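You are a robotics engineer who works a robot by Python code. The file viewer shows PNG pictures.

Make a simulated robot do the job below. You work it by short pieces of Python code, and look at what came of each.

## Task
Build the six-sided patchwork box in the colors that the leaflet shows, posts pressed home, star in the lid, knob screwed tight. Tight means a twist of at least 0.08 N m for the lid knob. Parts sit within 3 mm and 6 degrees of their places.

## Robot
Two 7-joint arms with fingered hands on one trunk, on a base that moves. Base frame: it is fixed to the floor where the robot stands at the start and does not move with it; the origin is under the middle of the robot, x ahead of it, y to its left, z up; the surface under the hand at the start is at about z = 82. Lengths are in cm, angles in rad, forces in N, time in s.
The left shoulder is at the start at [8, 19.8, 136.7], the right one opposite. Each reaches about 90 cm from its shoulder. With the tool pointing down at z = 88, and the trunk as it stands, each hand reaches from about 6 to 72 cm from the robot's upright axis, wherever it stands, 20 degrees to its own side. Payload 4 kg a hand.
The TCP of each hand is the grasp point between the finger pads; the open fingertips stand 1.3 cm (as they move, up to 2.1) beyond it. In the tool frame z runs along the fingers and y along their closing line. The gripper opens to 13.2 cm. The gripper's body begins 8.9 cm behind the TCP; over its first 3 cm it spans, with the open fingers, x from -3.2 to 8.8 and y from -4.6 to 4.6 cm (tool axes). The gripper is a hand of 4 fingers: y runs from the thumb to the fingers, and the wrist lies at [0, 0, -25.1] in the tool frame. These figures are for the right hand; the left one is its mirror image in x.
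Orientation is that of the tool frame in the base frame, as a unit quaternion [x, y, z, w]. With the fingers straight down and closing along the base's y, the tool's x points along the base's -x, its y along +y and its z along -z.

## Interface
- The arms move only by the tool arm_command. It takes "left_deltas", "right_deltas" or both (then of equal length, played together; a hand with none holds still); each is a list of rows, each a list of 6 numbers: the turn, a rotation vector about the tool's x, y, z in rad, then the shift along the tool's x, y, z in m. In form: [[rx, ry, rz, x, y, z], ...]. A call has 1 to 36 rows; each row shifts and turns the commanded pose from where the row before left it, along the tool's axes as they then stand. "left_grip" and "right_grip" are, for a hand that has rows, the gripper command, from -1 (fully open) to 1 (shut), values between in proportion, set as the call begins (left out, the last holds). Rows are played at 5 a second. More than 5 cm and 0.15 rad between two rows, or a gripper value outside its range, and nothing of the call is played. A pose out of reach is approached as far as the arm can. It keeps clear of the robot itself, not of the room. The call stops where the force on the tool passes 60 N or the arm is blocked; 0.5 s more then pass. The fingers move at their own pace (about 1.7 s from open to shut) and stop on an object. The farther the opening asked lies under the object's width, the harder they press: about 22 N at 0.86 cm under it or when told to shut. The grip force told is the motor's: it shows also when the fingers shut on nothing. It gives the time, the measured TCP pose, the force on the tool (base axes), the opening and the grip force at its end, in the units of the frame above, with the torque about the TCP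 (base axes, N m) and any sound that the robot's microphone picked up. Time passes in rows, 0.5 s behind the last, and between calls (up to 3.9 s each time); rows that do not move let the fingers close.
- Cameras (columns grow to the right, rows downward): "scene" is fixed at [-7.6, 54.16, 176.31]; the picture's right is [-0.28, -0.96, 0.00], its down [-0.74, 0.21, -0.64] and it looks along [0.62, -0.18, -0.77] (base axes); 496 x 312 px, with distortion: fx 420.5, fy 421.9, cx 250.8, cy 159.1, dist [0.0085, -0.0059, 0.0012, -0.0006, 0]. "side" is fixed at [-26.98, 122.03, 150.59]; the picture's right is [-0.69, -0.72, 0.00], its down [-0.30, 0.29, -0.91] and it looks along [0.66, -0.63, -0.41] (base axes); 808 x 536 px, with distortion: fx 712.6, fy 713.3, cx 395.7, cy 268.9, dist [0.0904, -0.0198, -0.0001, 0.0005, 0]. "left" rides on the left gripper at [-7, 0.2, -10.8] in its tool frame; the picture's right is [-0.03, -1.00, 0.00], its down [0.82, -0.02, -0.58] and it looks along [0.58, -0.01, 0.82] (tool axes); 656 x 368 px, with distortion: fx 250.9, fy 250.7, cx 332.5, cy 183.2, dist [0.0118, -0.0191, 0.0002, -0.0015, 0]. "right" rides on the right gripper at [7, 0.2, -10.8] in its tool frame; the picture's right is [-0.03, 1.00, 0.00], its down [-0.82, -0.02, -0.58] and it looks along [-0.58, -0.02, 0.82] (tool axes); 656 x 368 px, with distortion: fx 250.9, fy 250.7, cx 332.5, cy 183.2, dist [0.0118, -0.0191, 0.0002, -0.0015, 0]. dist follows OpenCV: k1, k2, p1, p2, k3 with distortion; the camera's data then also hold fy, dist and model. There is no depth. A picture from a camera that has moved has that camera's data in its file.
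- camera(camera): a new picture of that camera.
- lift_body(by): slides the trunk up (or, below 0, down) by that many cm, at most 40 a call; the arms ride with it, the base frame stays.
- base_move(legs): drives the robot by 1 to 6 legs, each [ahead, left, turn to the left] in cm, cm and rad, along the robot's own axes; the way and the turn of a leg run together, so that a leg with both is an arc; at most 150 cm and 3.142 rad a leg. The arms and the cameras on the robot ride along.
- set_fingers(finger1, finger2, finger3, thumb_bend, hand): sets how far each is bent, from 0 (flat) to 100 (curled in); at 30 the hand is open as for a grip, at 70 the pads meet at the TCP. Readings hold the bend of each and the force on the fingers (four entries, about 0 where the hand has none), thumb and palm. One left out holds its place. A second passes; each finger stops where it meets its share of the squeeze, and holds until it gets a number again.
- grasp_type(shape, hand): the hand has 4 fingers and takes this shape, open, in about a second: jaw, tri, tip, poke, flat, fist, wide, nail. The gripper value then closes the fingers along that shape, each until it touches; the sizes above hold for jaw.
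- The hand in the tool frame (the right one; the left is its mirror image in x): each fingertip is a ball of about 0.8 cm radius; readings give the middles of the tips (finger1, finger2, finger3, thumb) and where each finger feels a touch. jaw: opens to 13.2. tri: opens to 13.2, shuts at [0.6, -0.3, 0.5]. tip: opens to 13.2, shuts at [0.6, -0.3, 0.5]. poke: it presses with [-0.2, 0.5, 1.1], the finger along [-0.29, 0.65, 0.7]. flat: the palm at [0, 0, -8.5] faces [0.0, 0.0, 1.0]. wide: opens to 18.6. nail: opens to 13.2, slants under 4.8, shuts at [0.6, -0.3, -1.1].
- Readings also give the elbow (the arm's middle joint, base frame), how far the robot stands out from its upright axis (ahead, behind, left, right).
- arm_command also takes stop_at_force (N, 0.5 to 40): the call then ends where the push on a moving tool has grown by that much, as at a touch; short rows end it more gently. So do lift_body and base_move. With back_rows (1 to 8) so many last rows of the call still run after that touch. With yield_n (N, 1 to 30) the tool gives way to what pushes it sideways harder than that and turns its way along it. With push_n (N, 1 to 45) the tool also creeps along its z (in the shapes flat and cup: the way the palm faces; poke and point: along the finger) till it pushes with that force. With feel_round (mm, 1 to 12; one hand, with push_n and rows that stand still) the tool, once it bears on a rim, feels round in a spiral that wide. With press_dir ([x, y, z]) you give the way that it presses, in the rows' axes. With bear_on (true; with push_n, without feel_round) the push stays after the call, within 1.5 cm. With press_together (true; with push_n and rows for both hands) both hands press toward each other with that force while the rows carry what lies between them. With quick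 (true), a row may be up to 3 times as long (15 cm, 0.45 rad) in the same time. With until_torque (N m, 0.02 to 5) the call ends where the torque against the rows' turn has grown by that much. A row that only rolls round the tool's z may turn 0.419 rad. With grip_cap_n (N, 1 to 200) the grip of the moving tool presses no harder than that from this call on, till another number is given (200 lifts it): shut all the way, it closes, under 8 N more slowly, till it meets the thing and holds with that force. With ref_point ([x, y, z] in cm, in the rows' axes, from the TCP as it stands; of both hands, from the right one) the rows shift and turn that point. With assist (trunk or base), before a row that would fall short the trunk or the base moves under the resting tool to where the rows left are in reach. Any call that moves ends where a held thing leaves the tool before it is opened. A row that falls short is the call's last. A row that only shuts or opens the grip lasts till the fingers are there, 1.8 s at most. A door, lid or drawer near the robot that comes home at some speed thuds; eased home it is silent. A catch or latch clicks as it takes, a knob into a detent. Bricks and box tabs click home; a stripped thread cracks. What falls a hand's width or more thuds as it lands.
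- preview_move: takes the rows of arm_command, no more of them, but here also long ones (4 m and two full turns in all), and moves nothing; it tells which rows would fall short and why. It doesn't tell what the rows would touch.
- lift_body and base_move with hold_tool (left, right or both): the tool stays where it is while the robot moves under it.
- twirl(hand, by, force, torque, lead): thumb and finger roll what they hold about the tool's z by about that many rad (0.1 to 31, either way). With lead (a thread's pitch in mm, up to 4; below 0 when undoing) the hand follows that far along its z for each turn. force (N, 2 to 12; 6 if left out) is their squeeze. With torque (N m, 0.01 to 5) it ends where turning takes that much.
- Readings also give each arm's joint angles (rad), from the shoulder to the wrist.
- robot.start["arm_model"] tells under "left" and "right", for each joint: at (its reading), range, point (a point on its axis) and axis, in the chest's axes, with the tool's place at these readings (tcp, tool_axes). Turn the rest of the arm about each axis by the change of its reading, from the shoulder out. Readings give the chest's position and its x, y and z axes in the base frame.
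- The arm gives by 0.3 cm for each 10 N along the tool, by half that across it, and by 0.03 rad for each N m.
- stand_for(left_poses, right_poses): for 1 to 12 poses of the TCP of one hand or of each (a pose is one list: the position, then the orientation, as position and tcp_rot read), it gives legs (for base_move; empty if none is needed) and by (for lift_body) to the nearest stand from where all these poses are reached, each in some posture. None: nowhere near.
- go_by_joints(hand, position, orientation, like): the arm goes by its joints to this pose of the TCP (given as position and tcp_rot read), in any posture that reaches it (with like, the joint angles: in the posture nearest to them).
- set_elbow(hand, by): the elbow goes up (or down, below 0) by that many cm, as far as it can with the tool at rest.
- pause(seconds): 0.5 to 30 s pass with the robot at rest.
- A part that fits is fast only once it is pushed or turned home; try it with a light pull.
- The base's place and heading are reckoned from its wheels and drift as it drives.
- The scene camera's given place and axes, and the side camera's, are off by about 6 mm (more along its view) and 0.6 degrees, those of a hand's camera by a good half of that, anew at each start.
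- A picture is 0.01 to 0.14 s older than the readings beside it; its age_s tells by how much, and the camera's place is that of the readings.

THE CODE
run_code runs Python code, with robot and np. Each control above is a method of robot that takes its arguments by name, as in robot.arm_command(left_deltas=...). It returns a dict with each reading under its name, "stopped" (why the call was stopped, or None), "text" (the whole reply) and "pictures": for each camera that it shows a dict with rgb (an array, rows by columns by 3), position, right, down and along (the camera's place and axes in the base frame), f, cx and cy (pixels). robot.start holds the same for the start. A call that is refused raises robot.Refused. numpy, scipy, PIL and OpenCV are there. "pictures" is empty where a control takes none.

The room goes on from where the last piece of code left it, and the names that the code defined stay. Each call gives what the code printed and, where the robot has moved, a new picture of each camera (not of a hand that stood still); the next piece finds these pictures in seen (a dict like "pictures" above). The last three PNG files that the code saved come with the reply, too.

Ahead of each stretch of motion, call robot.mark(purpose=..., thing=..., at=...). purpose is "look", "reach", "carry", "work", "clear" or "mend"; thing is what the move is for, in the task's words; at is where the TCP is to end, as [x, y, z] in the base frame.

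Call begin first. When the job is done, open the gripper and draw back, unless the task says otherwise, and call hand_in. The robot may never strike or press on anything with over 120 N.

Request:
begin()

```text
The code runs in /workdir/runs/start0.
time_s: 0.0
left_position: [17.3, 47.58, 98.53]
left_tcp_rot: [0.0, 1.0, -0.002, -0.001]
left_contact_force: [-0.1, -0.2, -0.5]
left_torque: [0.0, -0.01, -0.02]
left_finger_gap: 13.21
left_finger_force: 0.0
left_shape: jaw
left_bend: [30.0, 30.0, 30.0, 30.0]
left_finger forces: [0.0, 0.0, 0.0, 0.0, 0.0, 0.0]
left_fingertips: [[-1.78, 7.38, 0.46], [1.78, 7.43, 0.56], [1.7, -7.37, 0.5], [-1.79, -7.29, 0.47]]
left_joint angles: [1.253, -0.813, 1.407, 1.445, 1.922, 2.78, 2.239]
left_elbow: [8.09, 19.79, 113.33]
right_position: [60.32, 0.07, 103.83]
right_tcp_rot: [0.0, 1.0, 0.0, 0.0]
right_contact_force: [0.5, 0.0, -0.4]
right_torque: [0.03, 0.02, 0.0]
right_finger_gap: 13.2
right_finger_force: 0.0
right_shape: jaw
right_bend: [30.0, 30.0, 30.0, 30.0]
right_finger forces: [0.0, 0.1, 0.0, 0.1, 0.0, 0.0]
right_fingertips: [[1.75, 7.42, 0.46], [-1.78, 7.39, 0.48], [-1.82, -7.45, 0.54], [1.86, -7.38, 0.57]]
right_joint angles: [-0.363, 0.628, 0.501, 0.887, 1.991, 2.702, 0.784]
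right_elbow: [32.84, -10.03, 119.12]
trunk travel left (down, up): [-77.6, 6.4]
robot x, y, heading: [0.08, -0.54, 0.0]
stands out: [66.4, 27.5, 55.8, 28.4]
chest position: [0.29, 0.06, 136.72]
chest axes: [[1.0, 0.0, -0.0019], [0.0, 1.0, -0.001], [0.0019, 0.001, 1.0]]
at 0 s; pictures: scene, right, left, side
```

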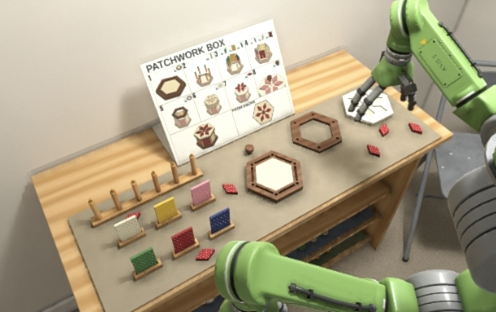

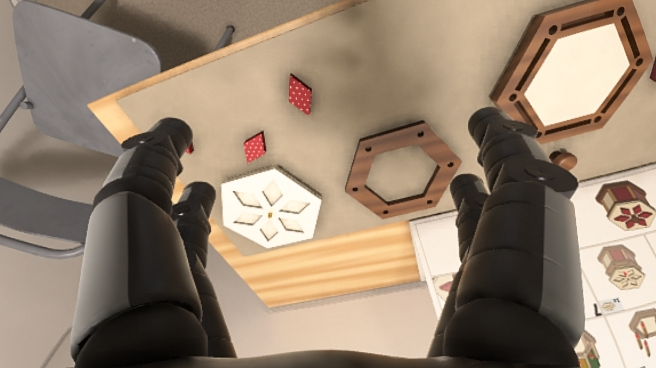

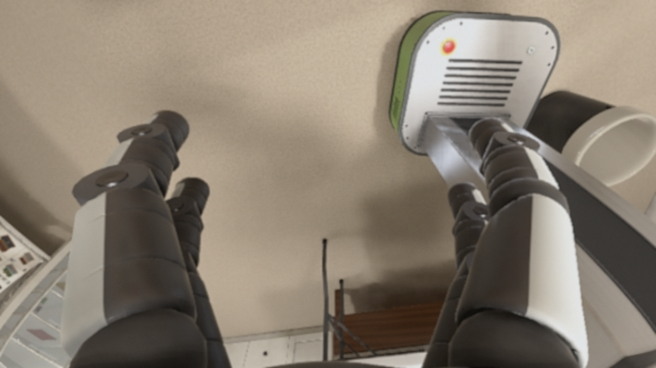

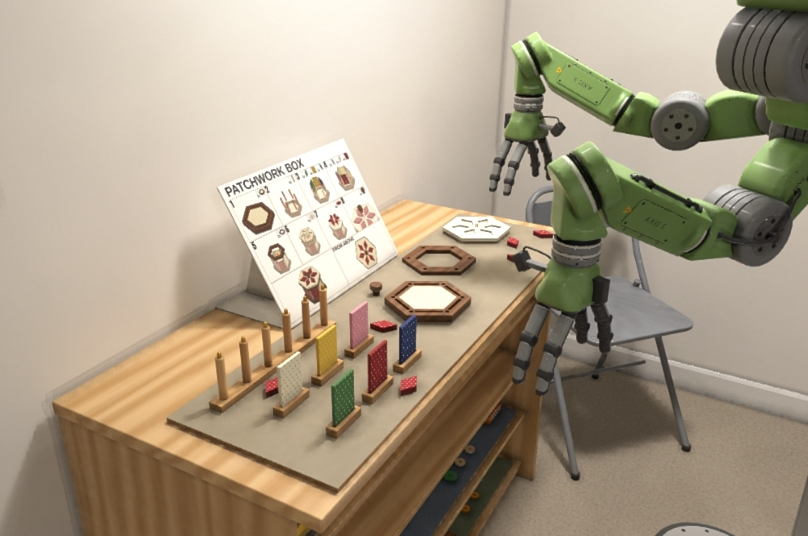

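```python
import numpy as np, cv2, os, json
from PIL import Image
print(robot.start.keys())
P=robot.start['pictures']
for k,v in P.items():
    print(k,{a:(b if a!='rgb' else b.shape) for a,b in v.items()})
def crop(img,x0,y0,x1,y1,s,name):
    c=img[y0:y1,x0:x1]
    c=cv2.resize(c,None,fx=s,fy=s,interpolation=cv2.INTER_CUBIC)
    Image.fromarray(c).save(name)
crop(P['scene']['rgb'],130,10,310,170,6,'a.png')
crop(P['side']['rgb'],205,130,410,330,5,'b.png')
crop(P['right']['rgb'],0,0,656,368,2,'c.png')
print(robot.start['arm_model'])
print([m for m in dir(robot) if not m.startswith('_')])
```

```text
dict_keys(['stopped', 'text', 'time_s', 'left_position', 'left_tcp_rot', 'left_contact_force', 'left_torque', 'left_finger_gap', 'left_finger_force', 'left_shape', 'left_bend', 'left_finger forces', 'left_fingertips', 'left_joint angles', 'left_elbow', 'right_position', 'right_tcp_rot', 'right_contact_force', 'right_torque', 'right_finger_gap', 'right_finger_force', 'right_shape', 'right_bend', 'right_finger forces', 'right_fingertips', 'right_joint angles', 'right_elbow', 'trunk travel left (down, up)', 'robot x, y, heading', 'stands out', 'chest position', 'chest axes', 'pictures', 'arm_model'])
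scene {'position': array([ -7.6 ,  54.16, 176.31]), 'right': array([-0.2782, -0.9605,  0.    ]), 'down': array([-0.7357,  0.2131, -0.6429]), 'along': array([ 0.6175, -0.1789, -0.7659]), 'f': 420.5, 'cx': 250.8, 'cy': 159.1, 'fy': 421.9, 'dist': array([ 0.0085, -0.0059,  0.0012, -0.0006,  0.    ]), 'model': 'radial', 'age_s': 0.091, 'rgb': (312, 496, 3)}
right {'position': array([ 53.36,   0.29, 114.43]), 'right': array([ 2.450e-02,  9.997e-01, -1.000e-04]), 'down': array([ 0.8168, -0.0199,  0.5767]), 'along': array([ 0.5766, -0.0141, -0.8169]), 'f': 250.9, 'cx': 332.5, 'cy': 183.2, 'fy': 250.7, 'dist': array([ 0.0118, -0.0191,  0.0002, -0.0015,  0.    ]), 'model': 'radial', 'age_s': 0.016, 'rgb': (368, 656, 3)}
left {'position': array([ 24.26,  47.7 , 109.39]), 'right': array([ 2.480e-02, -9.997e-01,  3.000e-04]), 'down': array([-0.8153, -0.0201,  0.5786]), 'along': array([-0.5785, -0.0146, -0.8155]), 'f': 250.9, 'cx': 332.5, 'cy': 183.2, 'fy': 250.7, 'dist': array([ 0.0118, -0.0191,  0.0002, -0.0015,  0.    ]), 'model': 'radial', 'age_s': 0.025, 'rgb': (368, 656, 3)}
side {'position': array([-26.98, 122.03, 150.59]), 'right': array([-0.6906, -0.7233,  0.    ]), 'down': array([-0.3001,  0.2866, -0.9098]), 'along': array([ 0.6581, -0.6283, -0.4149]), 'f': 712.6, 'cx': 395.7, 'cy': 268.9, 'fy': 713.3, 'dist': array([ 0.0904, -0.0198, -0.0001,  0.0005,  0.    ]), 'model': 'radial', 'age_s': 0.091, 'rgb': (536, 808, 3)}
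{'left': {'at': [1.2535, -0.81332, 1.40691, 1.44566, 1.92196, 2.78013, 2.23856], 'range': [[-1.8675, 1.8675], [-1.15192, 2.16421], [-0.45379, 1.65806], [0.03491, 2.56563], [-2.86234, 2.86234], [-2.86234, 2.86234], [-3.00197, 3.00197]], 'point': [[7.72, 19.6, 10.05], [7.74, 19.61, 0.05], [3.96, 8.03, -11.51], [7.84, 19.81, -23.4], [11.06, 29.63, -22.19], [16.82, 47.21, -12.79], [16.84, 47.22, -19.79]], 'axis': [[-0.0019, -0.001, 1.0], [0.9501, -0.312, 0.0015], [0.9501, -0.312, 0.0015], [0.9501, -0.312, 0.0015], [-0.2775, -0.8473, -0.4529], [-0.5377, -0.6804, 0.498], [-0.0028, -0.001, 1.0]], 'slides': [False, False, False, False, False, False, False], 'tcp': [16.89, 47.24, -37.93], 'tool_axes': [[-1.0, 0.0002, -0.0028], [0.0002, 1.0, 0.001], [0.0028, 0.001, -1.0]]}, 'right': {'at': [-0.36303, 0.62779, 0.50073, 0.88593, 1.9916, 2.70107, 0.784], 'range': [[-1.8675, 1.8675], [-1.15192, 2.16421], [-0.45379, 1.65806], [0.03491, 2.56563], [-2.86234, 2.86234], [-2.86234, 2.86234], [-3.00197, 3.00197]], 'point': [[7.72, -19.9, 10.01], [7.74, -19.89, 0.01], [16.99, -16.38, -13.56], [32.63, -10.43, -17.46], [42.31, -6.75, -16.5], [59.81, -0.11, -7.55], [59.84, -0.1, -14.55]], 'axis': [[0.0019, 0.001, -1.0], [0.3551, -0.9348, -0.0003], [0.3551, -0.9348, -0.0003], [0.3551, -0.9348, -0.0003], [0.8435, 0.3203, 0.4312], [0.6148, 0.6121, -0.4973], [0.0031, 0.0015, -1.0]], 'slides': [False, False, False, False, False, False, False], 'tcp': [59.89, -0.07, -32.69], 'tool_axes': [[-1.0, 0.0001, -0.0031], [0.0001, 1.0, 0.0015], [0.0031, 0.0015, -1.0]]}}
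['Refused', 'start']
at 0 s; pictures: a.png, b.png, c.png
```

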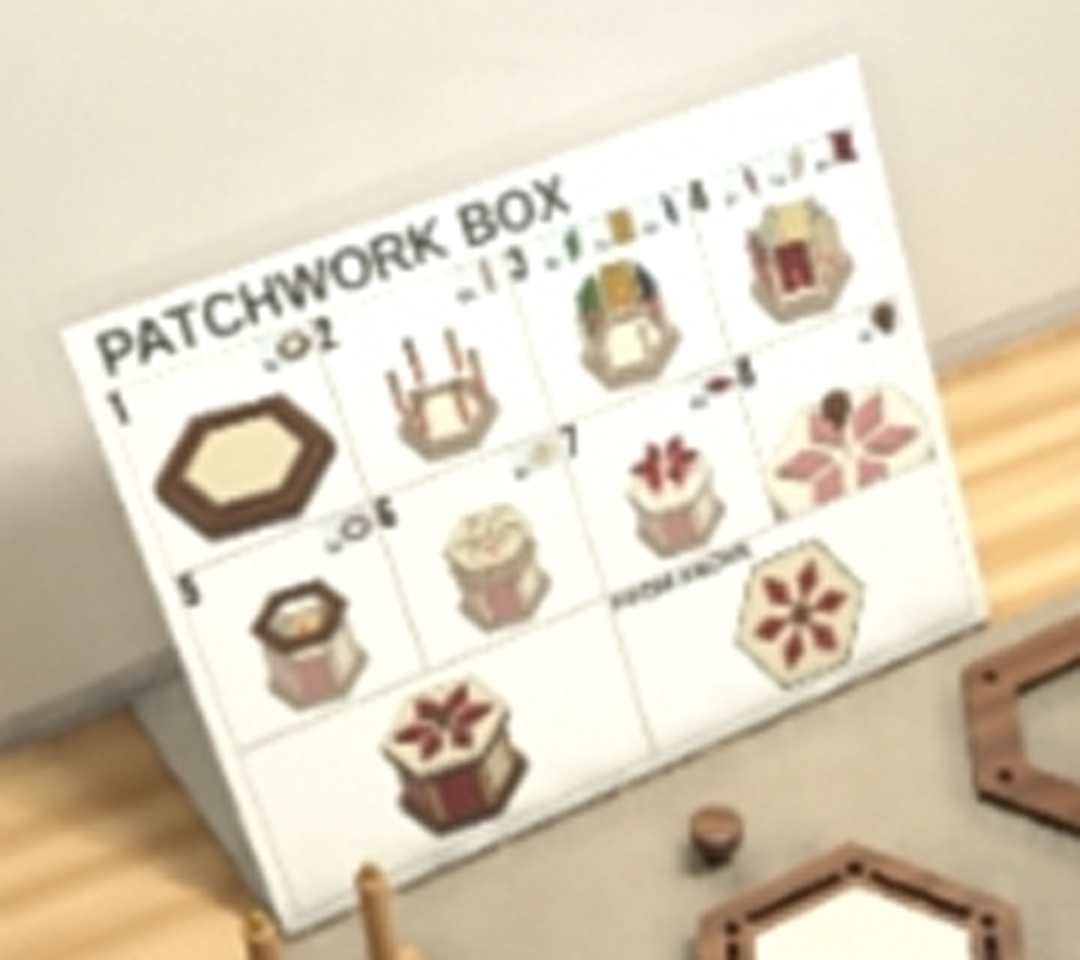

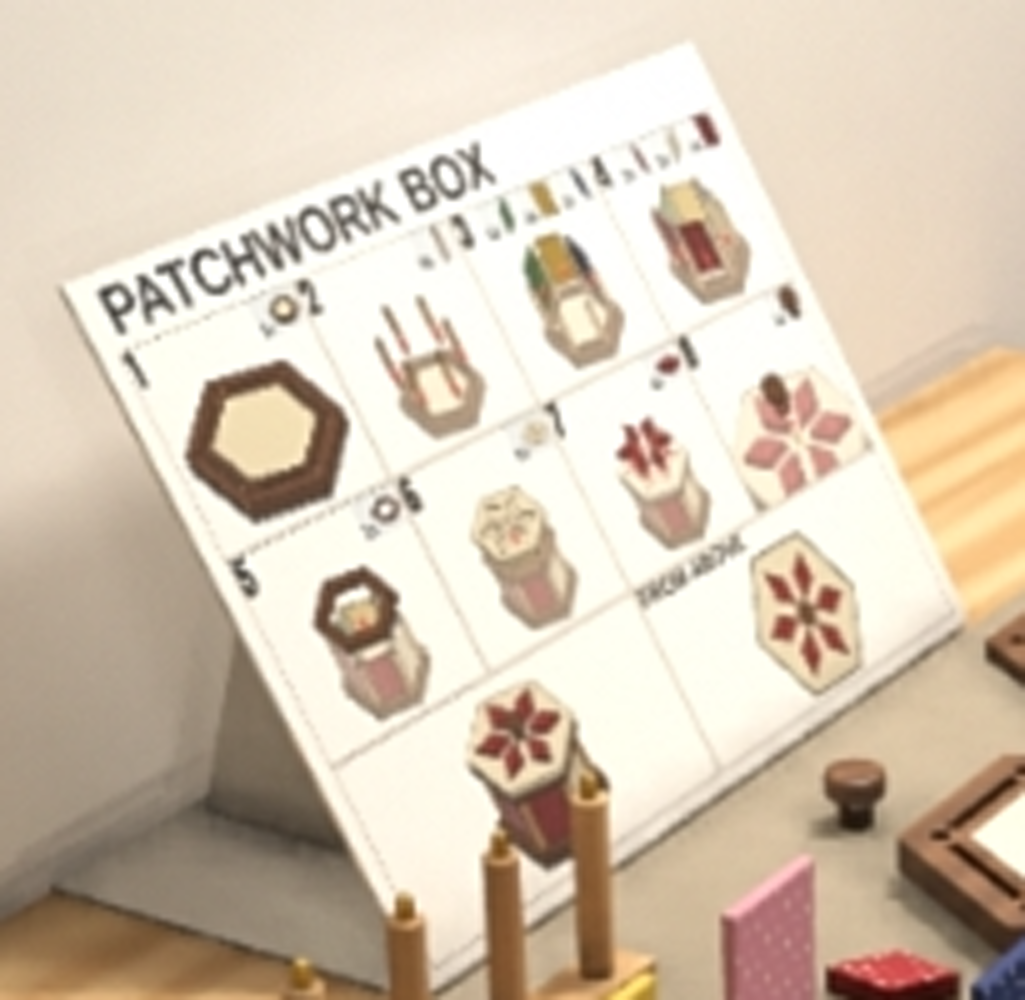

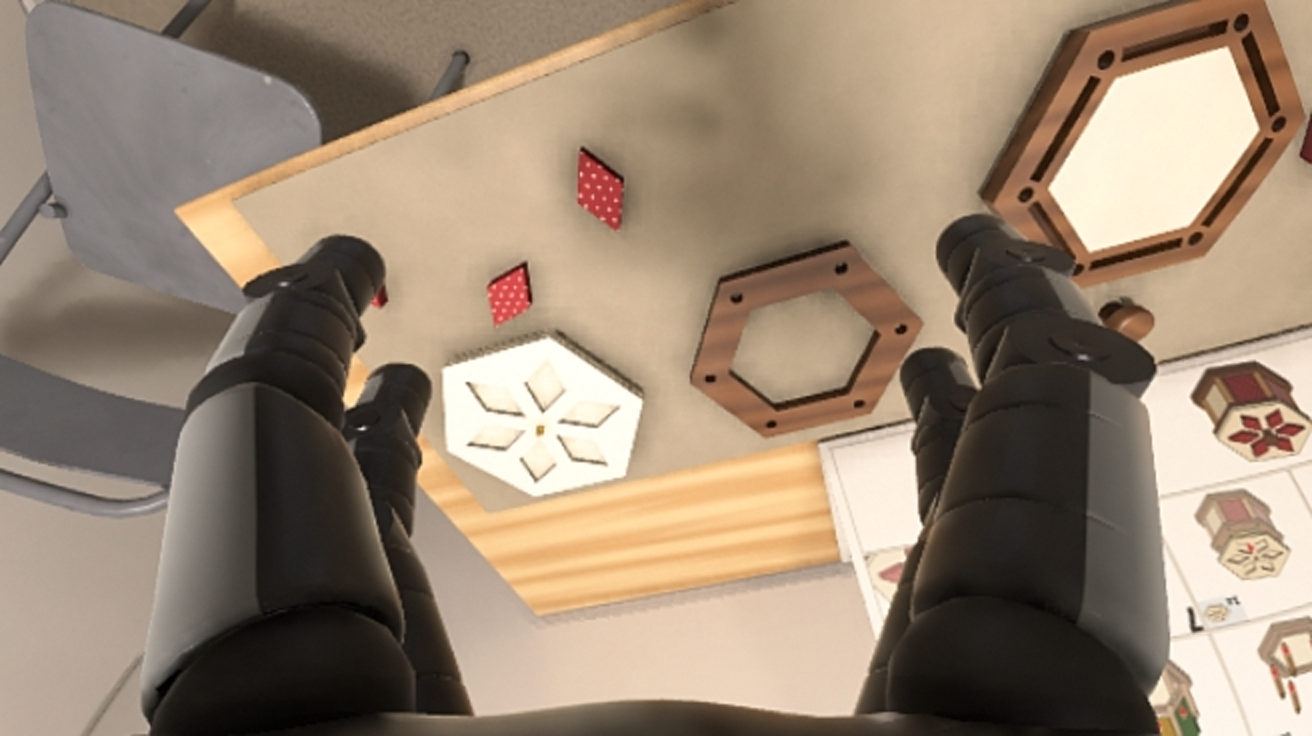

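```python
def avgcam(name,n=8):
    acc=[];
    for i in range(n):
        r=robot.camera(camera=name)
        p=r['pictures'][name]
        acc.append(p['rgb'].astype(np.float32))
    q=dict(p); q['rgb']=np.clip(np.mean(acc,0)+0.5,0,255).astype(np.uint8); q['std']=np.std(acc,0).mean()
    return q
r=robot.camera(camera='side'); print(r['text'])
S0={k:avgcam(k,6) for k in ['scene','side','right']}
print([S0[k]['std'] for k in S0])
crop(S0['side']['rgb'],190,260,440,450,5,'a.png')
crop(S0['side']['rgb'],350,200,570,340,6,'b.png')
crop(S0['scene']['rgb'],70,130,320,290,5,'c.png')
```

```text
taken
[np.float32(0.666621), np.float32(0.68262506), np.float32(6.9896607)]
at 0 s; pictures: a.png, b.png, c.png
```

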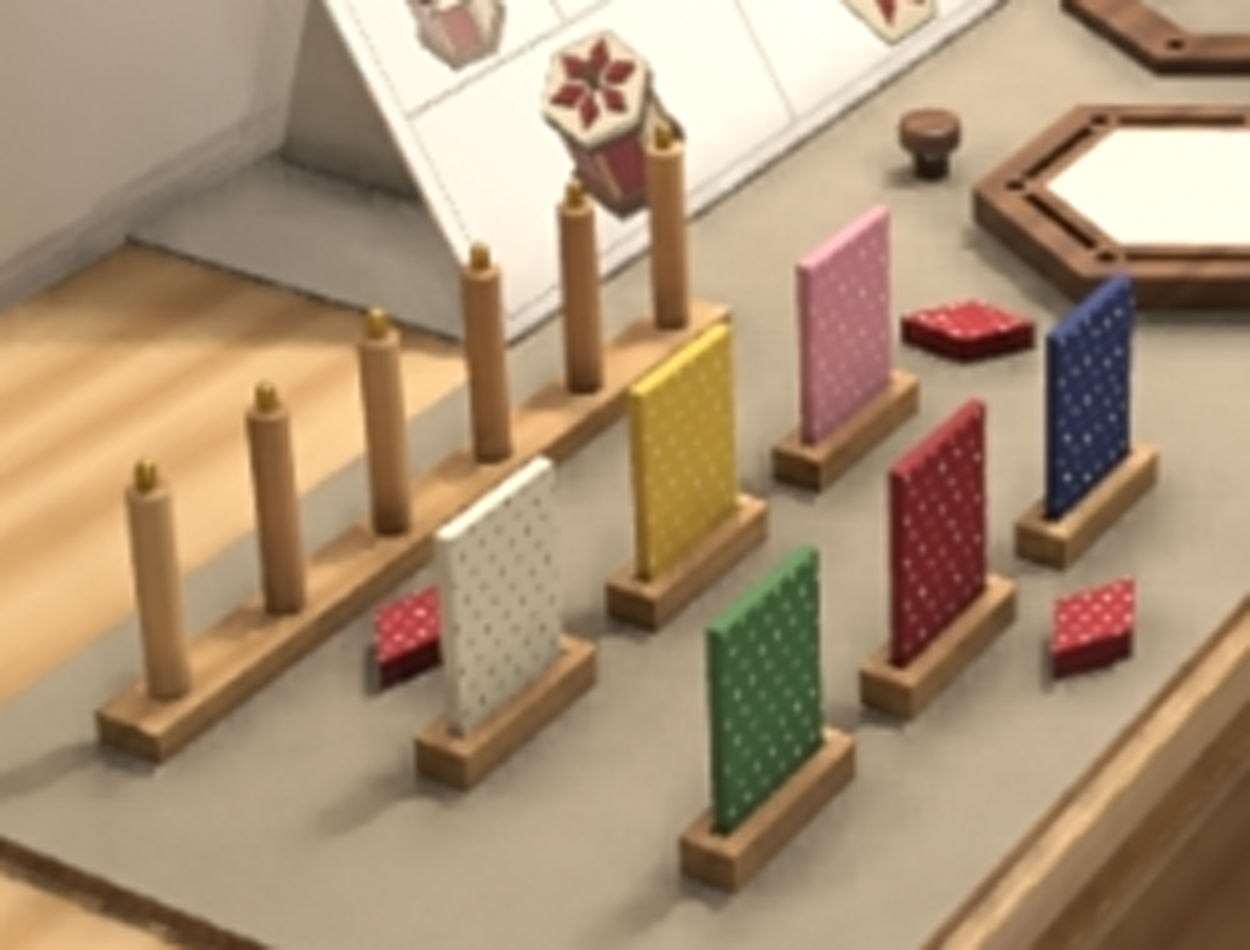

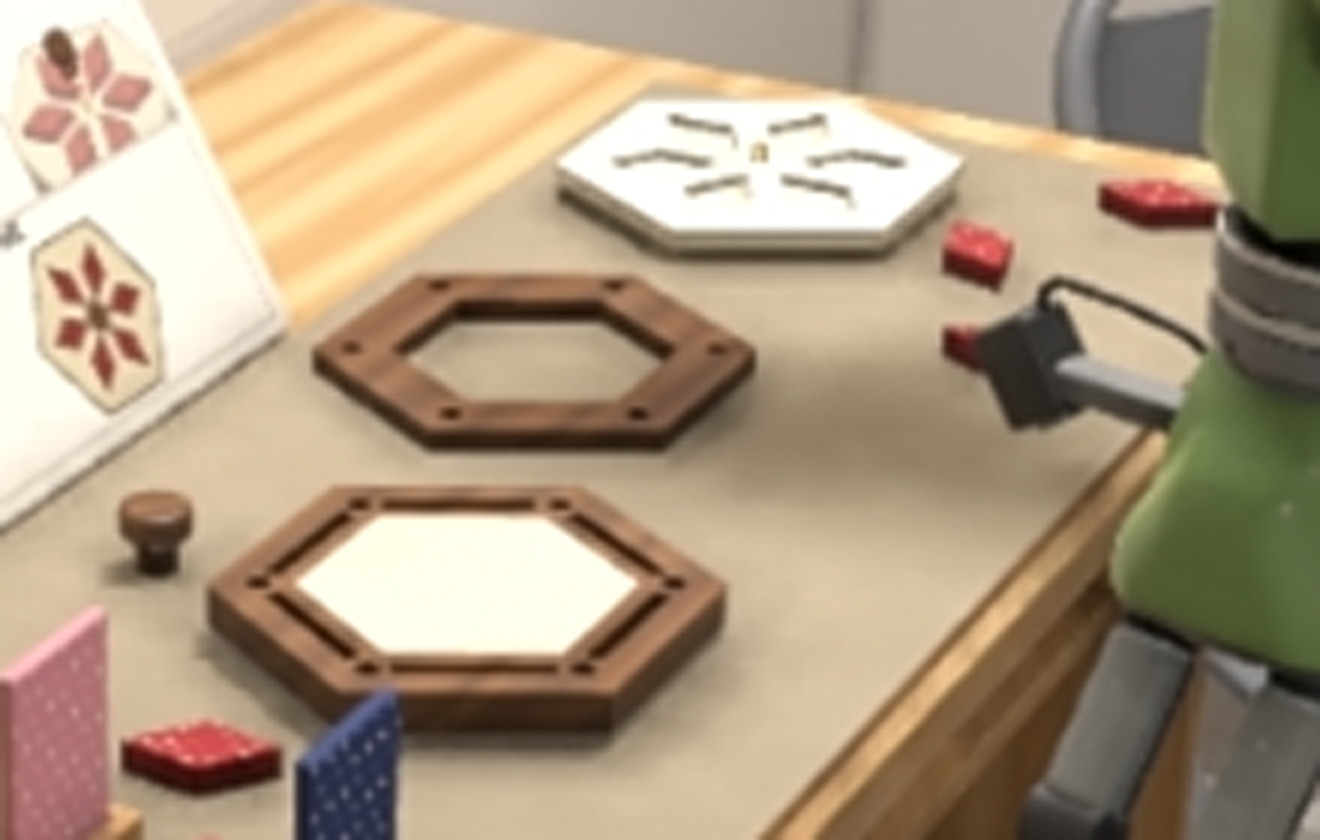

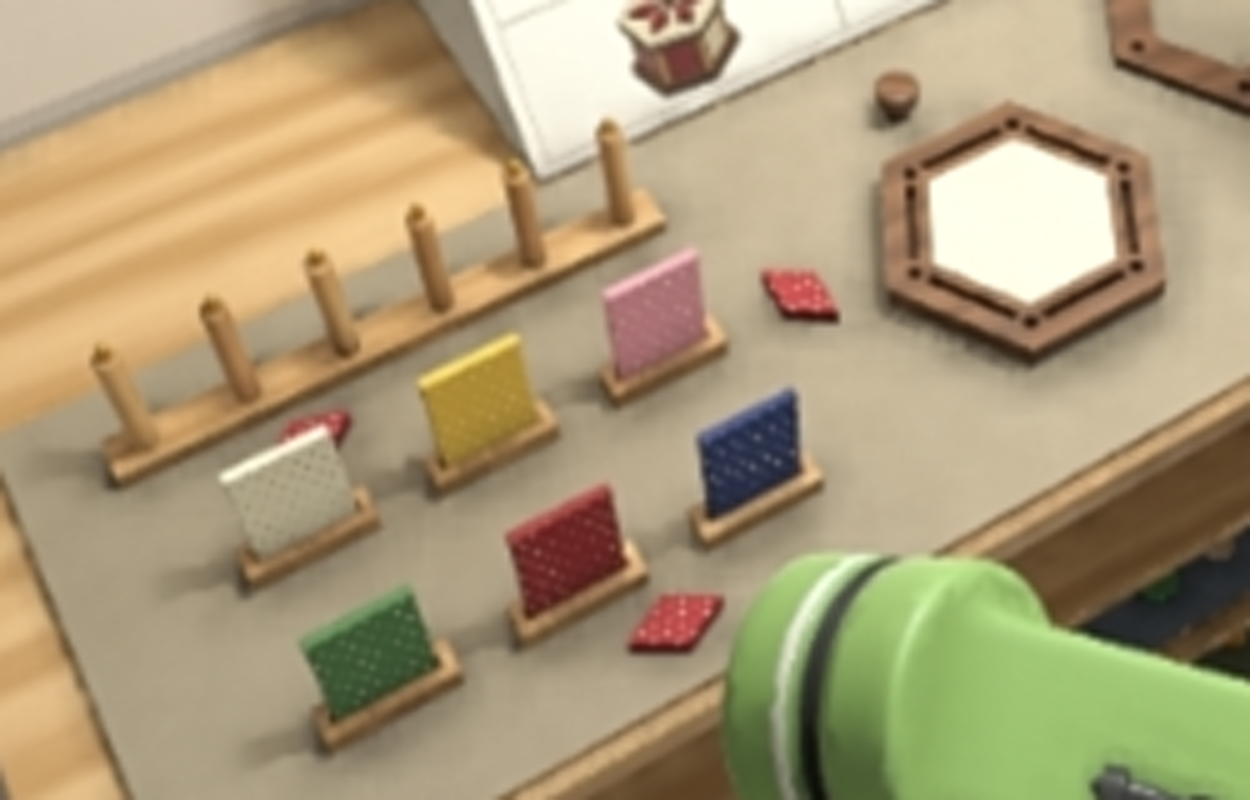

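```python
from scipy.spatial.transform import Rotation as Rot
from scipy.optimize import least_squares
np.set_printoptions(precision=3,suppress=True,linewidth=160)
def camR(p): return np.array([p['right'],p['down'],p['along']],float)  # world->cam
def camK(p): return np.array([[p['f'],0,p['cx']],[0,p['fy'],p['cy']],[0,0,1.]])
def proj(p,X):
    X=np.atleast_2d(np.array(X,float)); c=(X-np.array(p['position']))@camR(p).T
    x=c[:,0]/c[:,2]; y=c[:,1]/c[:,2]; k1,k2,p1,p2,k3=p['dist']; r2=x*x+y*y
    d=1+k1*r2+k2*r2*r2+k3*r2**3
    xd=x*d+2*p1*x*y+p2*(r2+2*x*x); yd=y*d+p1*(r2+2*y*y)+2*p2*x*y
    return np.stack([p['f']*xd+p['cx'],p['fy']*yd+p['cy']],1)
def ray(p,uv):
    uv=np.array(uv,float).reshape(-1,1,2)
    n=cv2.undistortPointsIter(uv,camK(p),np.array(p['dist'],float),None,None,(3,50,1e-9)).reshape(-1,2)
    d=np.c_[n,np.ones(len(n))]@camR(p)
    return d/np.linalg.norm(d,axis=1,keepdims=True)
def onz(p,uv,z):
    d=ray(p,uv); o=np.array(p['position'],float)
    t=(z-o[2])/d[:,2]
    return o+d*t[:,None]
def tri(obs):
    A=np.zeros((3,3));b=np.zeros(3)
    for p,uv in obs:
        d=ray(p,uv)[0];M=np.eye(3)-np.outer(d,d);A+=M;b+=M@np.array(p['position'])
    X=np.linalg.solve(A,b)
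    return X,[np.round(proj(p,X)[0]-uv,1) for p,uv in obs]
def uncrop(x0,y0,s): return lambda u,v:np.array([x0+(u+0.5)/s-0.5,y0+(v+0.5)/s-0.5])
sa=uncrop(190,260,5); sb=uncrop(350,200,6); sc=uncrop(70,130,5); rc=uncrop(0,0,2)
SC,SD,RT=S0['scene'],S0['side'],P['right']
posts=[((103,350),(146,463)),((211,298),(265,384)),((317,252),(377,311)),((418,206),(480,245)),((515,162),(574,183)),((610,121),(664,124))]
for a,b in posts: print('post tip',tri([(SC,sc(*a)),(SD,sa(*b))]))
holes=[((1013,124),(358,504),(1078,268)),((1124,167),(560,504),(1025,194)),((1136,266),(673,582),(1106,60)),((1031,321),(583,667),(1240,22)),((915,272),(367,667),(1278,123)),((911,175),(258,582),(1196,238))]
for a,b,c in holes: print('hole',tri([(SC,sc(*a)),(SD,sb(*b))]),tri([(SC,sc(*a)),(SD,sb(*b)),(RT,rc(*c))]))
for n,a,b in [('white L',(222,476),(441,535)),('white R',(326,428),(548,459)),('yel L',(419,382),(633,388)),('yel R',(517,336),(728,323)),('pink L',(605,291),(801,264)),('pink R',(696,250),(886,207)),('green L',(303,639),(711,626)),('green R',(408,587),(815,547)),('red L',(508,534),(893,471)),('red R',(608,485),(982,401)),('blue L',(699,434),(1049,335)),('blue R',(792,390),(1130,277))]:
    print(n,tri([(SC,sc(*a)),(SD,sa(*b))]))
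print('knob',tri([(SC,sc(897,88)),(SD,sb(156,505)),(RT,rc(1131,321))]))
Image.fromarray(cv2.resize(S0['right']['rgb'],None,fx=2,fy=2,interpolation=cv2.INTER_CUBIC)).save('a.png')
```

```text
post tip (array([59.579, 75.765, 92.725]), [array([-2.9, -3.3]), array([5.5, 4.1])])
post tip (array([61.231, 70.518, 92.737]), [array([-2.8, -3.2]), array([5.1, 3.9])])
post tip (array([62.674, 65.239, 92.769]), [array([-2.8, -3.4]), array([5.2, 3.9])])
post tip (array([64.22 , 59.986, 92.745]), [array([-2.7, -3.3]), array([5. , 3.7])])
post tip (array([65.768, 54.773, 92.739]), [array([-2.7, -3.3]), array([5. , 3.7])])
post tip (array([67.172, 49.528, 92.8  ]), [array([-2.8, -3.5]), array([5.1, 3.7])])
hole (array([66.953, 27.   , 85.585]), [array([-2.7, -3.4]), array([5. , 3.2])]) (array([67.416, 26.528, 84.941]), [array([-1.7, -3.4]), array([5. , 4.6]), array([2.1, 2. ])])
hole (array([62.056, 22.018, 85.695]), [array([-2.7, -3.3]), array([4.9, 2.9])]) (array([62.644, 21.362, 84.907]), [array([-1.4, -3.6]), array([4.9, 4.5]), array([2.7, 2. ])])
hole (array([55.28 , 23.796, 85.797]), [array([-2.8, -3.4]), array([5.1, 2.9])]) (array([55.835, 23.099, 84.96 ]), [array([-1.3, -3.7]), array([5.2, 4.6]), array([3.4, 2.4])])
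hole (array([53.411, 30.335, 85.722]), [array([-2.7, -3.3]), array([5. , 2.9])]) (array([53.827, 29.786, 84.985]), [array([-1.3, -3.4]), array([5.2, 4.6]), array([3.2, 3. ])])
hole (array([58.266, 35.309, 85.641]), [array([-2.6, -3.3]), array([4.9, 3.1])]) (array([58.63 , 34.882, 84.985]), [array([-1.5, -3.2]), array([5.1, 4.7]), array([2.7, 2.9])])
hole (array([64.974, 33.661, 85.585]), [array([-2.8, -3.5]), array([5.2, 3.3])]) (array([65.429, 33.251, 84.959]), [array([-1.8, -3.6]), array([5.1, 4.7]), array([2.2, 1.8])])
white L (array([51.312, 70.867, 91.855]), [array([-2.6, -3.1]), array([4.9, 3.6])])
white R (array([52.58 , 65.936, 91.892]), [array([-2.5, -3.1]), array([4.8, 3.4])])
yel L (array([53.981, 61.398, 91.989]), [array([-2.7, -3.3]), array([5.1, 3.6])])
yel R (array([55.289, 56.412, 91.982]), [array([-2.5, -3.1]), array([4.8, 3.3])])
pink L (array([56.91 , 51.779, 91.862]), [array([-2.6, -3.2]), array([4.9, 3.4])])
pink R (array([58.049, 46.86 , 91.943]), [array([-2.5, -3.1]), array([4.6, 3.1])])
green L (array([41.887, 68.047, 91.869]), [array([-2.6, -3.3]), array([5.2, 3.5])])
green R (array([42.994, 63.229, 91.969]), [array([-2.3, -2.9]), array([4.6, 3. ])])
red L (array([44.565, 58.565, 91.896]), [array([-2.6, -3.3]), array([5. , 3.3])])
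red R (array([45.752, 53.688, 91.964]), [array([-2.4, -3.1]), array([4.8, 3. ])])
blue L (array([47.359, 49.06 , 91.93 ]), [array([-2.6, -3.3]), array([4.9, 3.1])])
blue R (array([48.442, 44.212, 91.952]), [array([-2.3, -3. ]), array([4.5, 2.8])])
knob (array([71.656, 32.166, 85.088]), [array([-1.4, -3. ]), array([5.2, 5.5]), array([3. , 3.9])])
at 0 s; pictures: a.png
```

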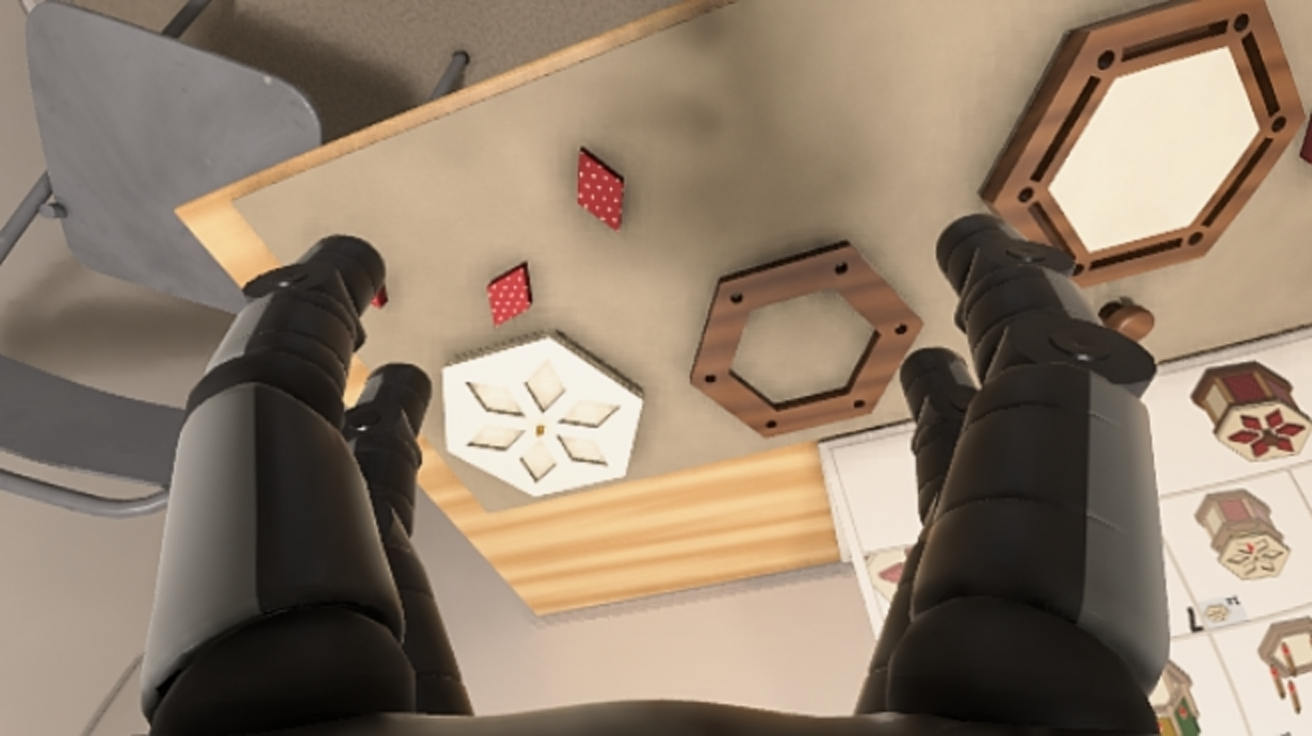

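```python
print('edge right cam',onz(RT,[rc(176,211),rc(700,0)],82))
print('edge scene',onz(SC,[(452,137),(260,238),(175,286)],82))
print('edge side',onz(SD,[(322,528),(52,405),(540,268)],82))
print('leaflet bottom',onz(SC,[(178,165),(295,114)],82), tri([(SC,(140.5,65)),(SD,(217.5,186.5))]),tri([(SC,(272.5,19)),(SD,(343.5,138))]))
print('ring',onz(RT,[rc(*a) for a in [(736,298),(841,267),(901,328),(859,404),(771,424),(711,378)]],82.8))
print('lid',onz(RT,[rc(*a) for a in [(443,367),(549,335),(644,398),(627,477),(535,496),(445,449),(540,431)]],83.5))
print('dia',onz(RT,[rc(601,190),rc(509,295)],82.8),onz(SC,[(415,127.5),(384,130),(373,149),(230,188),(205,254),(133,216)],82.8))
LT=P['left']
for z in [15,20,25,30]: print('robot base',z,onz(LT,[(440,11),(545,20),(560,50),(400,130),(420,152)],z)[:,:2].ravel())
def qz(yaw): # tool pointing down, tool y along world angle yaw
    y=np.array([np.cos(yaw),np.sin(yaw),0]);z=np.array([0,0,-1.]);x=np.cross(y,z)
    return Rot.from_matrix(np.c_[x,y,z])
d=np.radians
L=[[59.6,75.8,91]+list(qz(d(286)).as_quat()),[59.6,75.8,101]+list(qz(d(286)).as_quat()),[67.2,49.5,91]+list(qz(d(286)).as_quat()),[62.6,21.4,91]+list(qz(d(286)).as_quat()),[42.4,65.6,91]+list(qz(d(196)).as_quat())]
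R_=[[74,-8,83]+list(qz(d(106)).as_quat()),[66,-19,83]+list(qz(d(106)).as_quat()),[60.6,28.2,95]+list(qz(d(106)).as_quat()),[71.6,32.2,84]+list(qz(d(106)).as_quat())]
print(robot.stand_for(left_poses=L,right_poses=R_))
```

```text
edge right cam [[ 63.014 -31.818  82.   ]
 [ 52.855   2.122  82.   ]]
edge scene [[ 59.799 -29.497  82.   ]
 [ 42.849  37.118  82.   ]
 [ 36.345  59.844  82.   ]]
edge side [[30.467 80.267 82.   ]
 [81.875 94.688 82.   ]
 [59.086 -6.369 82.   ]]
leaflet bottom [[72.167 52.975 82.   ]
 [82.622 13.213 82.   ]] (array([ 87.306,  57.485, 108.46 ]), [array([-3. , -3.7]), array([4.8, 4.5])]) (array([ 98.426,  17.613, 108.619]), [array([-2.7, -3.8]), array([4.4, 3.9])])
ring [[69.871  4.848 82.8  ]
 [67.7   11.819 82.8  ]
 [72.62  17.059 82.8  ]
 [79.767 15.407 82.8  ]
 [81.769  8.454 82.8  ]
 [76.839  3.285 82.8  ]]
lid [[ 74.79  -16.971  83.5  ]
 [ 72.168  -8.572  83.5  ]
 [ 78.155  -2.012  83.5  ]
 [ 87.136  -3.967  83.5  ]
 [ 89.441 -12.589  83.5  ]
 [ 83.282 -19.181  83.5  ]
 [ 81.437 -10.785  83.5  ]]
dia [[ 62.219  -3.902  82.8  ]
 [ 69.258 -11.042  82.8  ]] [[ 65.904 -20.09   82.8  ]
 [ 67.599 -10.365  82.8  ]
 [ 61.474  -3.548  82.8  ]
 [ 59.466  40.673  82.8  ]
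 [ 41.967  51.429  82.8  ]
 [ 57.816  67.15   82.8  ]]
robot base 15 [ 23.752  14.183  22.858 -20.31   14.55  -29.768 -15.866  19.59  -25.559   9.314]
robot base 20 [ 23.778  15.958  22.932 -16.707  15.064 -25.665 -13.741  21.079 -22.92   11.347]
robot base 25 [ 23.805  17.734  23.006 -13.105  15.579 -21.561 -11.615  22.568 -20.281  13.381]
robot base 30 [ 23.832  19.509  23.081  -9.502  16.093 -17.457  -9.49   24.057 -17.642  15.414]
{'stopped': None, 'text': 'legs: [[22.5, 15.0, 0.0]]\nby: -10.0', 'legs': [[22.5, 15.0, 0.0]], 'by': -10.0, 'pictures': {}}
at 0 s; pictures: scene, side
```

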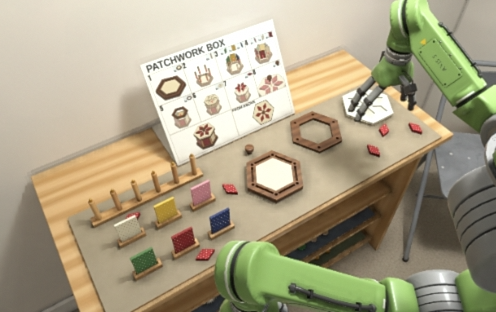

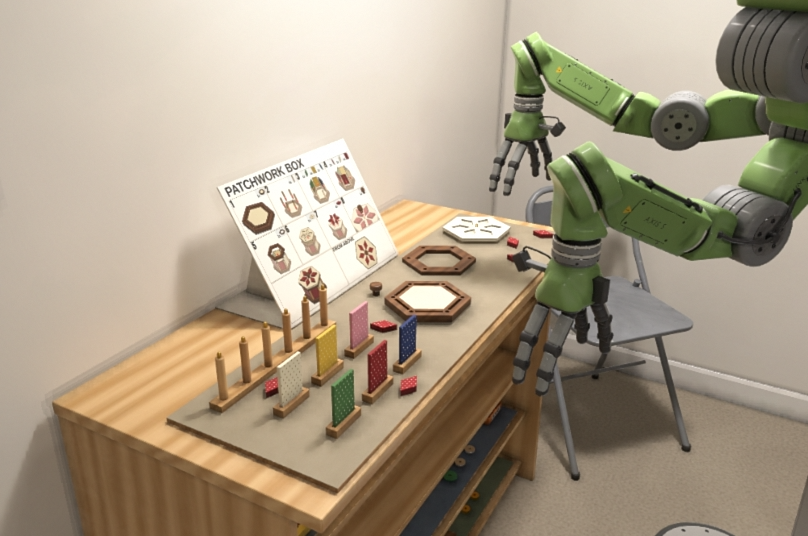

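```python
AM=robot.start['arm_model']
def fk(hand,q):
    m=AM[hand]; R=np.eye(3); t=np.zeros(3); pts=[]
    for i in range(7):
        a=np.array(m['axis'][i]);a/=np.linalg.norm(a);p=np.array(m['point'][i])
        pts.append(R@p+t)
        Ri=Rot.from_rotvec(a*(q[i]-m['at'][i])).as_matrix()
        t=t+R@(p-Ri@p); R=R@Ri
    return R@np.array(m['tcp'])+t, R@np.array(m['tool_axes']).T, np.array(pts)
def ik(hand,pos,Rm,q0):
    rg=np.array(AM[hand]['range'])
    def f(q):
        p,R,_=fk(hand,q)
        return np.r_[p-pos,30*Rot.from_matrix(R@Rm.T).as_rotvec(),0.05*(q-q0)]
    s=least_squares(f,np.clip(q0,rg[:,0]+.06,rg[:,1]-.06),bounds=(rg[:,0]+.05,rg[:,1]-.05))
    return s.x,np.linalg.norm(s.fun[:6])
qn=np.array(AM['right']['at'])
for dz in [0,-8]:
  print('trunk',dz)
  for hand,u,v,z,yaw in [('left',12.3,46,90,270),('left',12.3,46,100,270),('left',12.3,18.6,90,270),('left',0,-7,91,270),('left',-7.5,41,91,180),('left',0,0,100,120),('left',0,0,100,240),('left',8,38,83,270),('right',9.2,-43.2,83,90),('right',-8,-48,83,90),('right',0,0,94,90),('right',0,0,105,90),('right',11.7,0.8,84,90)]:
    pos=np.array([u+48-0.2,v-3,z-136.7-dz])
    q,e=ik(hand,pos,qz(d(yaw)).as_matrix(),qn)
    print(hand,u,v,z,yaw,'err %.2f'%e,q,'elbow z %.1f'%(fk(hand,q)[2][3][2]+136.7+dz))
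```

```text
trunk 0
left 12.3 46 90 270 err 0.00 [0.42  0.727 0.179 0.727 2.478 2.004 0.487] elbow z 116.7
left 12.3 46 100 270 err 0.00 [0.42  0.683 0.405 0.792 2.226 2.408 0.235] elbow z 119.2
left 12.3 18.6 90 270 err 0.00 [-0.077  0.466  0.309  1.004  2.348  2.228  0.854] elbow z 112.3
left 0 -7 91 270 err 0.00 [-0.637  0.367  0.331  1.173  2.242  2.387  1.308] elbow z 110.5
left -7.5 41 91 180 err 0.00 [ 0.514 -0.362  1.024  1.225  2.217  2.419 -1.438] elbow z 110.0
left 0 0 100 120 err 0.00 [-0.514 -0.058  1.301  0.679  2.169  2.487 -1.506] elbow z 118.0
left 0 0 100 240 err 0.00 [-0.514  0.049  0.988  1.001  1.921  2.783  0.339] elbow z 114.6
left 8 38 83 270 err 0.00 [0.31  0.406 0.251 0.96  2.491 1.98  0.61 ] elbow z 110.3
right 9.2 -43.2 83 90 err 0.00 [0.491 0.739 0.071 0.64  2.602 1.746 0.542] elbow z 115.3
right -8 -48 83 90 err 0.00 [0.772 0.139 0.392 1.18  2.412 2.118 0.071] elbow z 107.4
right 0 0 94 90 err 0.00 [-0.399  0.067  0.604  1.349  1.968  2.727  0.797] elbow z 109.1
right 0 0 105 90 err 0.00 [-0.399 -0.148  1.46   0.734  1.891  2.812  0.72 ] elbow z 119.3
right 11.7 0.8 84 90 err 0.00 [-0.329  0.642  0.121  0.776  2.546  1.869  1.305] elbow z 113.7
trunk -8
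left 12.3 46 90 270 err 0.00 [0.42  0.685 0.355 0.8   2.278 2.334 0.287] elbow z 110.4
left 12.3 46 100 270 err 0.00 [0.42  0.697 0.668 0.621 2.048 2.636 0.057] elbow z 116.0
left 12.3 18.6 90 270 err 0.00 [-0.077  0.441  0.506  1.016  2.095  2.58   0.6  ] elbow z 106.7
left 0 -7 91 270 err 0.00 [-0.637  0.334  0.575  1.133  1.907  2.797  0.973] elbow z 105.4
left -7.5 41 91 180 err 0.00 [ 0.514 -0.524  1.523  0.95   2.12   2.547 -1.535] elbow z 108.2
left 0 0 100 120 err 0.00 [-0.514 -0.004  1.608  0.38   2.056  2.628 -1.619] elbow z 116.1
left 0 0 100 240 err 0.00 [-0.514  0.012  1.484  0.551  1.893  2.812  0.312] elbow z 114.3
left 8 38 83 270 err 0.00 [0.31  0.349 0.421 1.068 2.28  2.331 0.399] elbow z 103.5
right 9.2 -43.2 83 90 err 0.00 [0.491 0.621 0.271 0.821 2.41  2.123 0.349] elbow z 107.3
right -8 -48 83 90 err 0.00 [ 0.771  0.062  0.643  1.201  2.19   2.454 -0.15 ] elbow z 101.5
right 0 0 94 90 err 0.00 [-0.399 -0.124  1.264  0.907  1.891  2.812  0.72 ] elbow z 108.3
right 0 0 105 90 err 3.37 [-0.399  0.043  1.608  0.414  1.891  2.812  0.72 ] elbow z 116.9
right 11.7 0.8 84 90 err 0.00 [-0.329  0.576  0.266  0.941  2.342  2.236  1.101] elbow z 106.2
at 0 s; pictures: none, as the robot has not moved
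```

```python
robot.mark(purpose="reach",thing="box parts on the table",at=[71.6,34.5,103.8])
r=robot.base_move(legs=[[15.9,16.2,0.28]])
print(r['text'])
last=r
```

```text
time_s: 2.3
left_position: [17.79, 68.86, 98.62]
left_tcp_rot: [-0.133, 0.991, -0.002, -0.002]
left_contact_force: [-0.6, 0.6, -0.3]
left_torque: [0.01, 0.01, -0.02]
left_finger_gap: 13.21
left_finger_force: 0.1
left_shape: jaw
left_bend: [30.0, 30.0, 30.0, 30.0]
left_finger forces: [0.1, 0.0, 0.1, 0.1, 0.0, 0.1]
left_fingertips: [[-1.78, 7.38, 0.46], [1.78, 7.43, 0.56], [1.7, -7.37, 0.5], [-1.79, -7.29, 0.47]]
left_joint angles: [1.253, -0.813, 1.41, 1.442, 1.92, 2.782, 2.238]
left_elbow: [15.91, 39.91, 113.04]
right_position: [71.96, 34.64, 103.65]
right_tcp_rot: [-0.134, 0.991, -0.002, -0.002]
right_contact_force: [-0.2, 0.6, 0.2]
right_torque: [0.0, -0.01, 0.0]
right_finger_gap: 13.2
right_finger_force: 0.0
right_shape: jaw
right_bend: [30.0, 30.0, 30.0, 30.0]
right_finger forces: [0.1, 0.1, 0.0, 0.0, 0.1, 0.0]
right_fingertips: [[1.75, 7.42, 0.46], [-1.78, 7.39, 0.48], [-1.82, -7.45, 0.54], [1.86, -7.38, 0.57]]
right_joint angles: [-0.363, 0.63, 0.501, 0.883, 1.99, 2.702, 0.784]
right_elbow: [47.98, 17.13, 119.06]
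trunk travel left (down, up): [-77.6, 6.4]
robot x, y, heading: [13.81, 18.22, 0.272]
stands out: [66.6, 27.5, 56.0, 28.1]
chest position: [14.09, 18.7, 136.71]
chest axes: [[0.9638, 0.2664, -0.0034], [-0.2665, 0.9638, -0.0029], [0.0025, 0.0037, 1.0]]
at 2 s; pictures: scene, right, left, side
```

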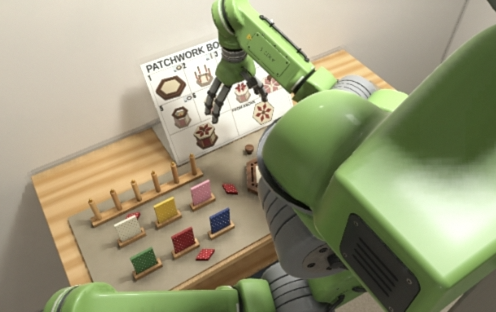

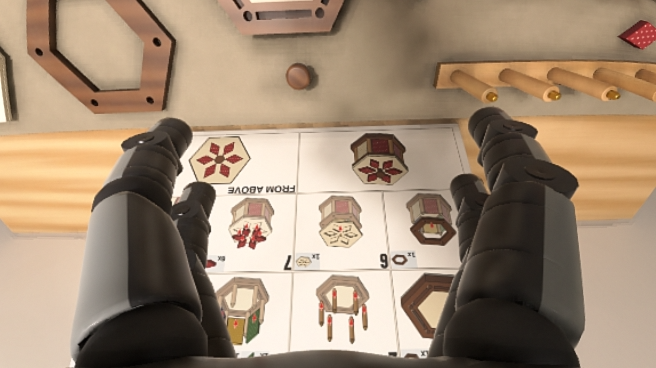

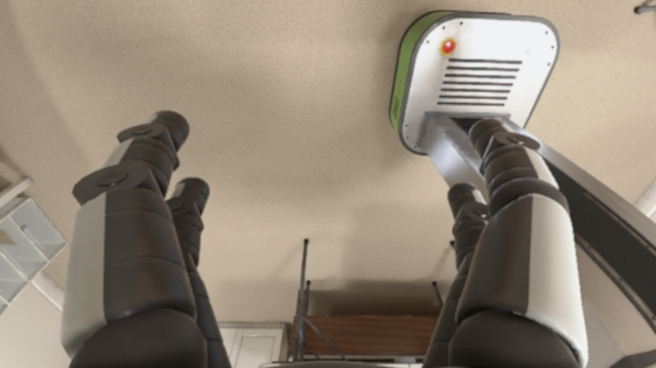

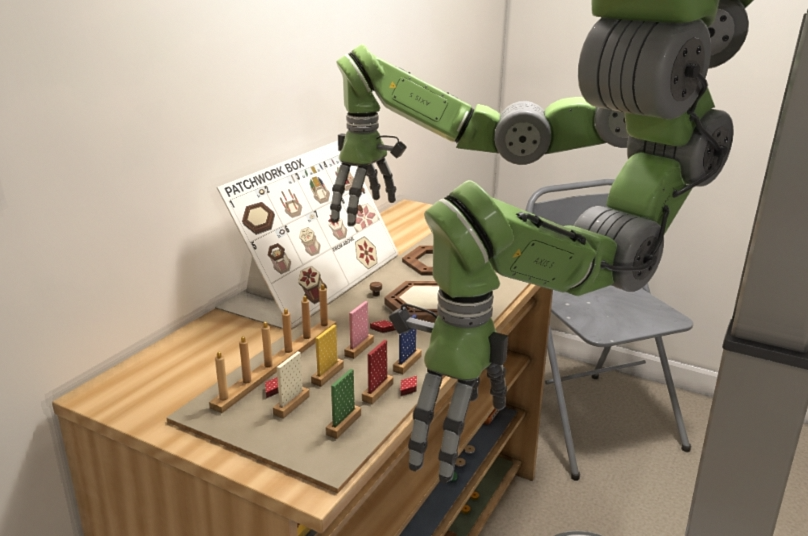

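```python
V={}  # stored views
def grab(cam,key,n=6):
    acc=[]
    for i in range(n):
        p=robot.camera(camera=cam)['pictures'][cam]; acc.append(p['rgb'].astype(np.float32))
    q=dict(p); q['rgb']=np.clip(np.mean(acc,0)+0.5,0,255).astype(np.uint8)
    if cam in('left','right'):
        q['tcp']=np.array(last[cam+'_position']); q['quat']=np.array(last[cam+'_tcp_rot']); q['tips']=np.array(last[cam+'_fingertips'])
    q['cam']=cam
    V[key]=q; return q
p=grab('right','R1')
print({a:b for a,b in p.items() if a!='rgb'})
im=p['rgb'][::-1,::-1]
crop(im,180,0,490,250,4,'a.png')
crop(p['rgb'],0,0,656,140,2,'b.png')
# rectified leaflet from start views
out=[]
for v,c in [(SC,[(140.5,65),(272.5,19),(295,114),(178,165)]),(SD,[(217.5,186.5),(343.5,138),(398,256),(291,328)])]:
    H=cv2.getPerspectiveTransform(np.float32(c),np.float32([(0,0),(1200,0),(1200,880),(0,880)]))
    out.append(cv2.warpPerspective(v['rgb'],H,(1200,880),flags=cv2.INTER_LANCZOS4)[100:400])
Image.fromarray(np.vstack(out)).save('c.png')
```

```text
{'position': array([ 65.06,  32.97, 114.51]), 'right': array([-0.242,  0.97 , -0.004]), 'down': array([0.793, 0.2  , 0.576]), 'along': array([ 0.56 ,  0.136, -0.817]), 'f': 250.9, 'cx': 332.5, 'cy': 183.2, 'fy': 250.7, 'dist': array([ 0.012, -0.019,  0.   , -0.002,  0.   ]), 'model': 'radial', 'age_s': 0.036, 'tcp': array([ 71.96,  34.64, 103.65]), 'quat': array([-0.134,  0.991, -0.002, -0.002]), 'tips': array([[ 1.75,  7.42,  0.46],
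       [-1.78,  7.39,  0.48],
       [-1.82, -7.45,  0.54],
       [ 1.86, -7.38,  0.57]]), 'cam': 'right'}
at 2 s; pictures: a.png, b.png, c.png
```

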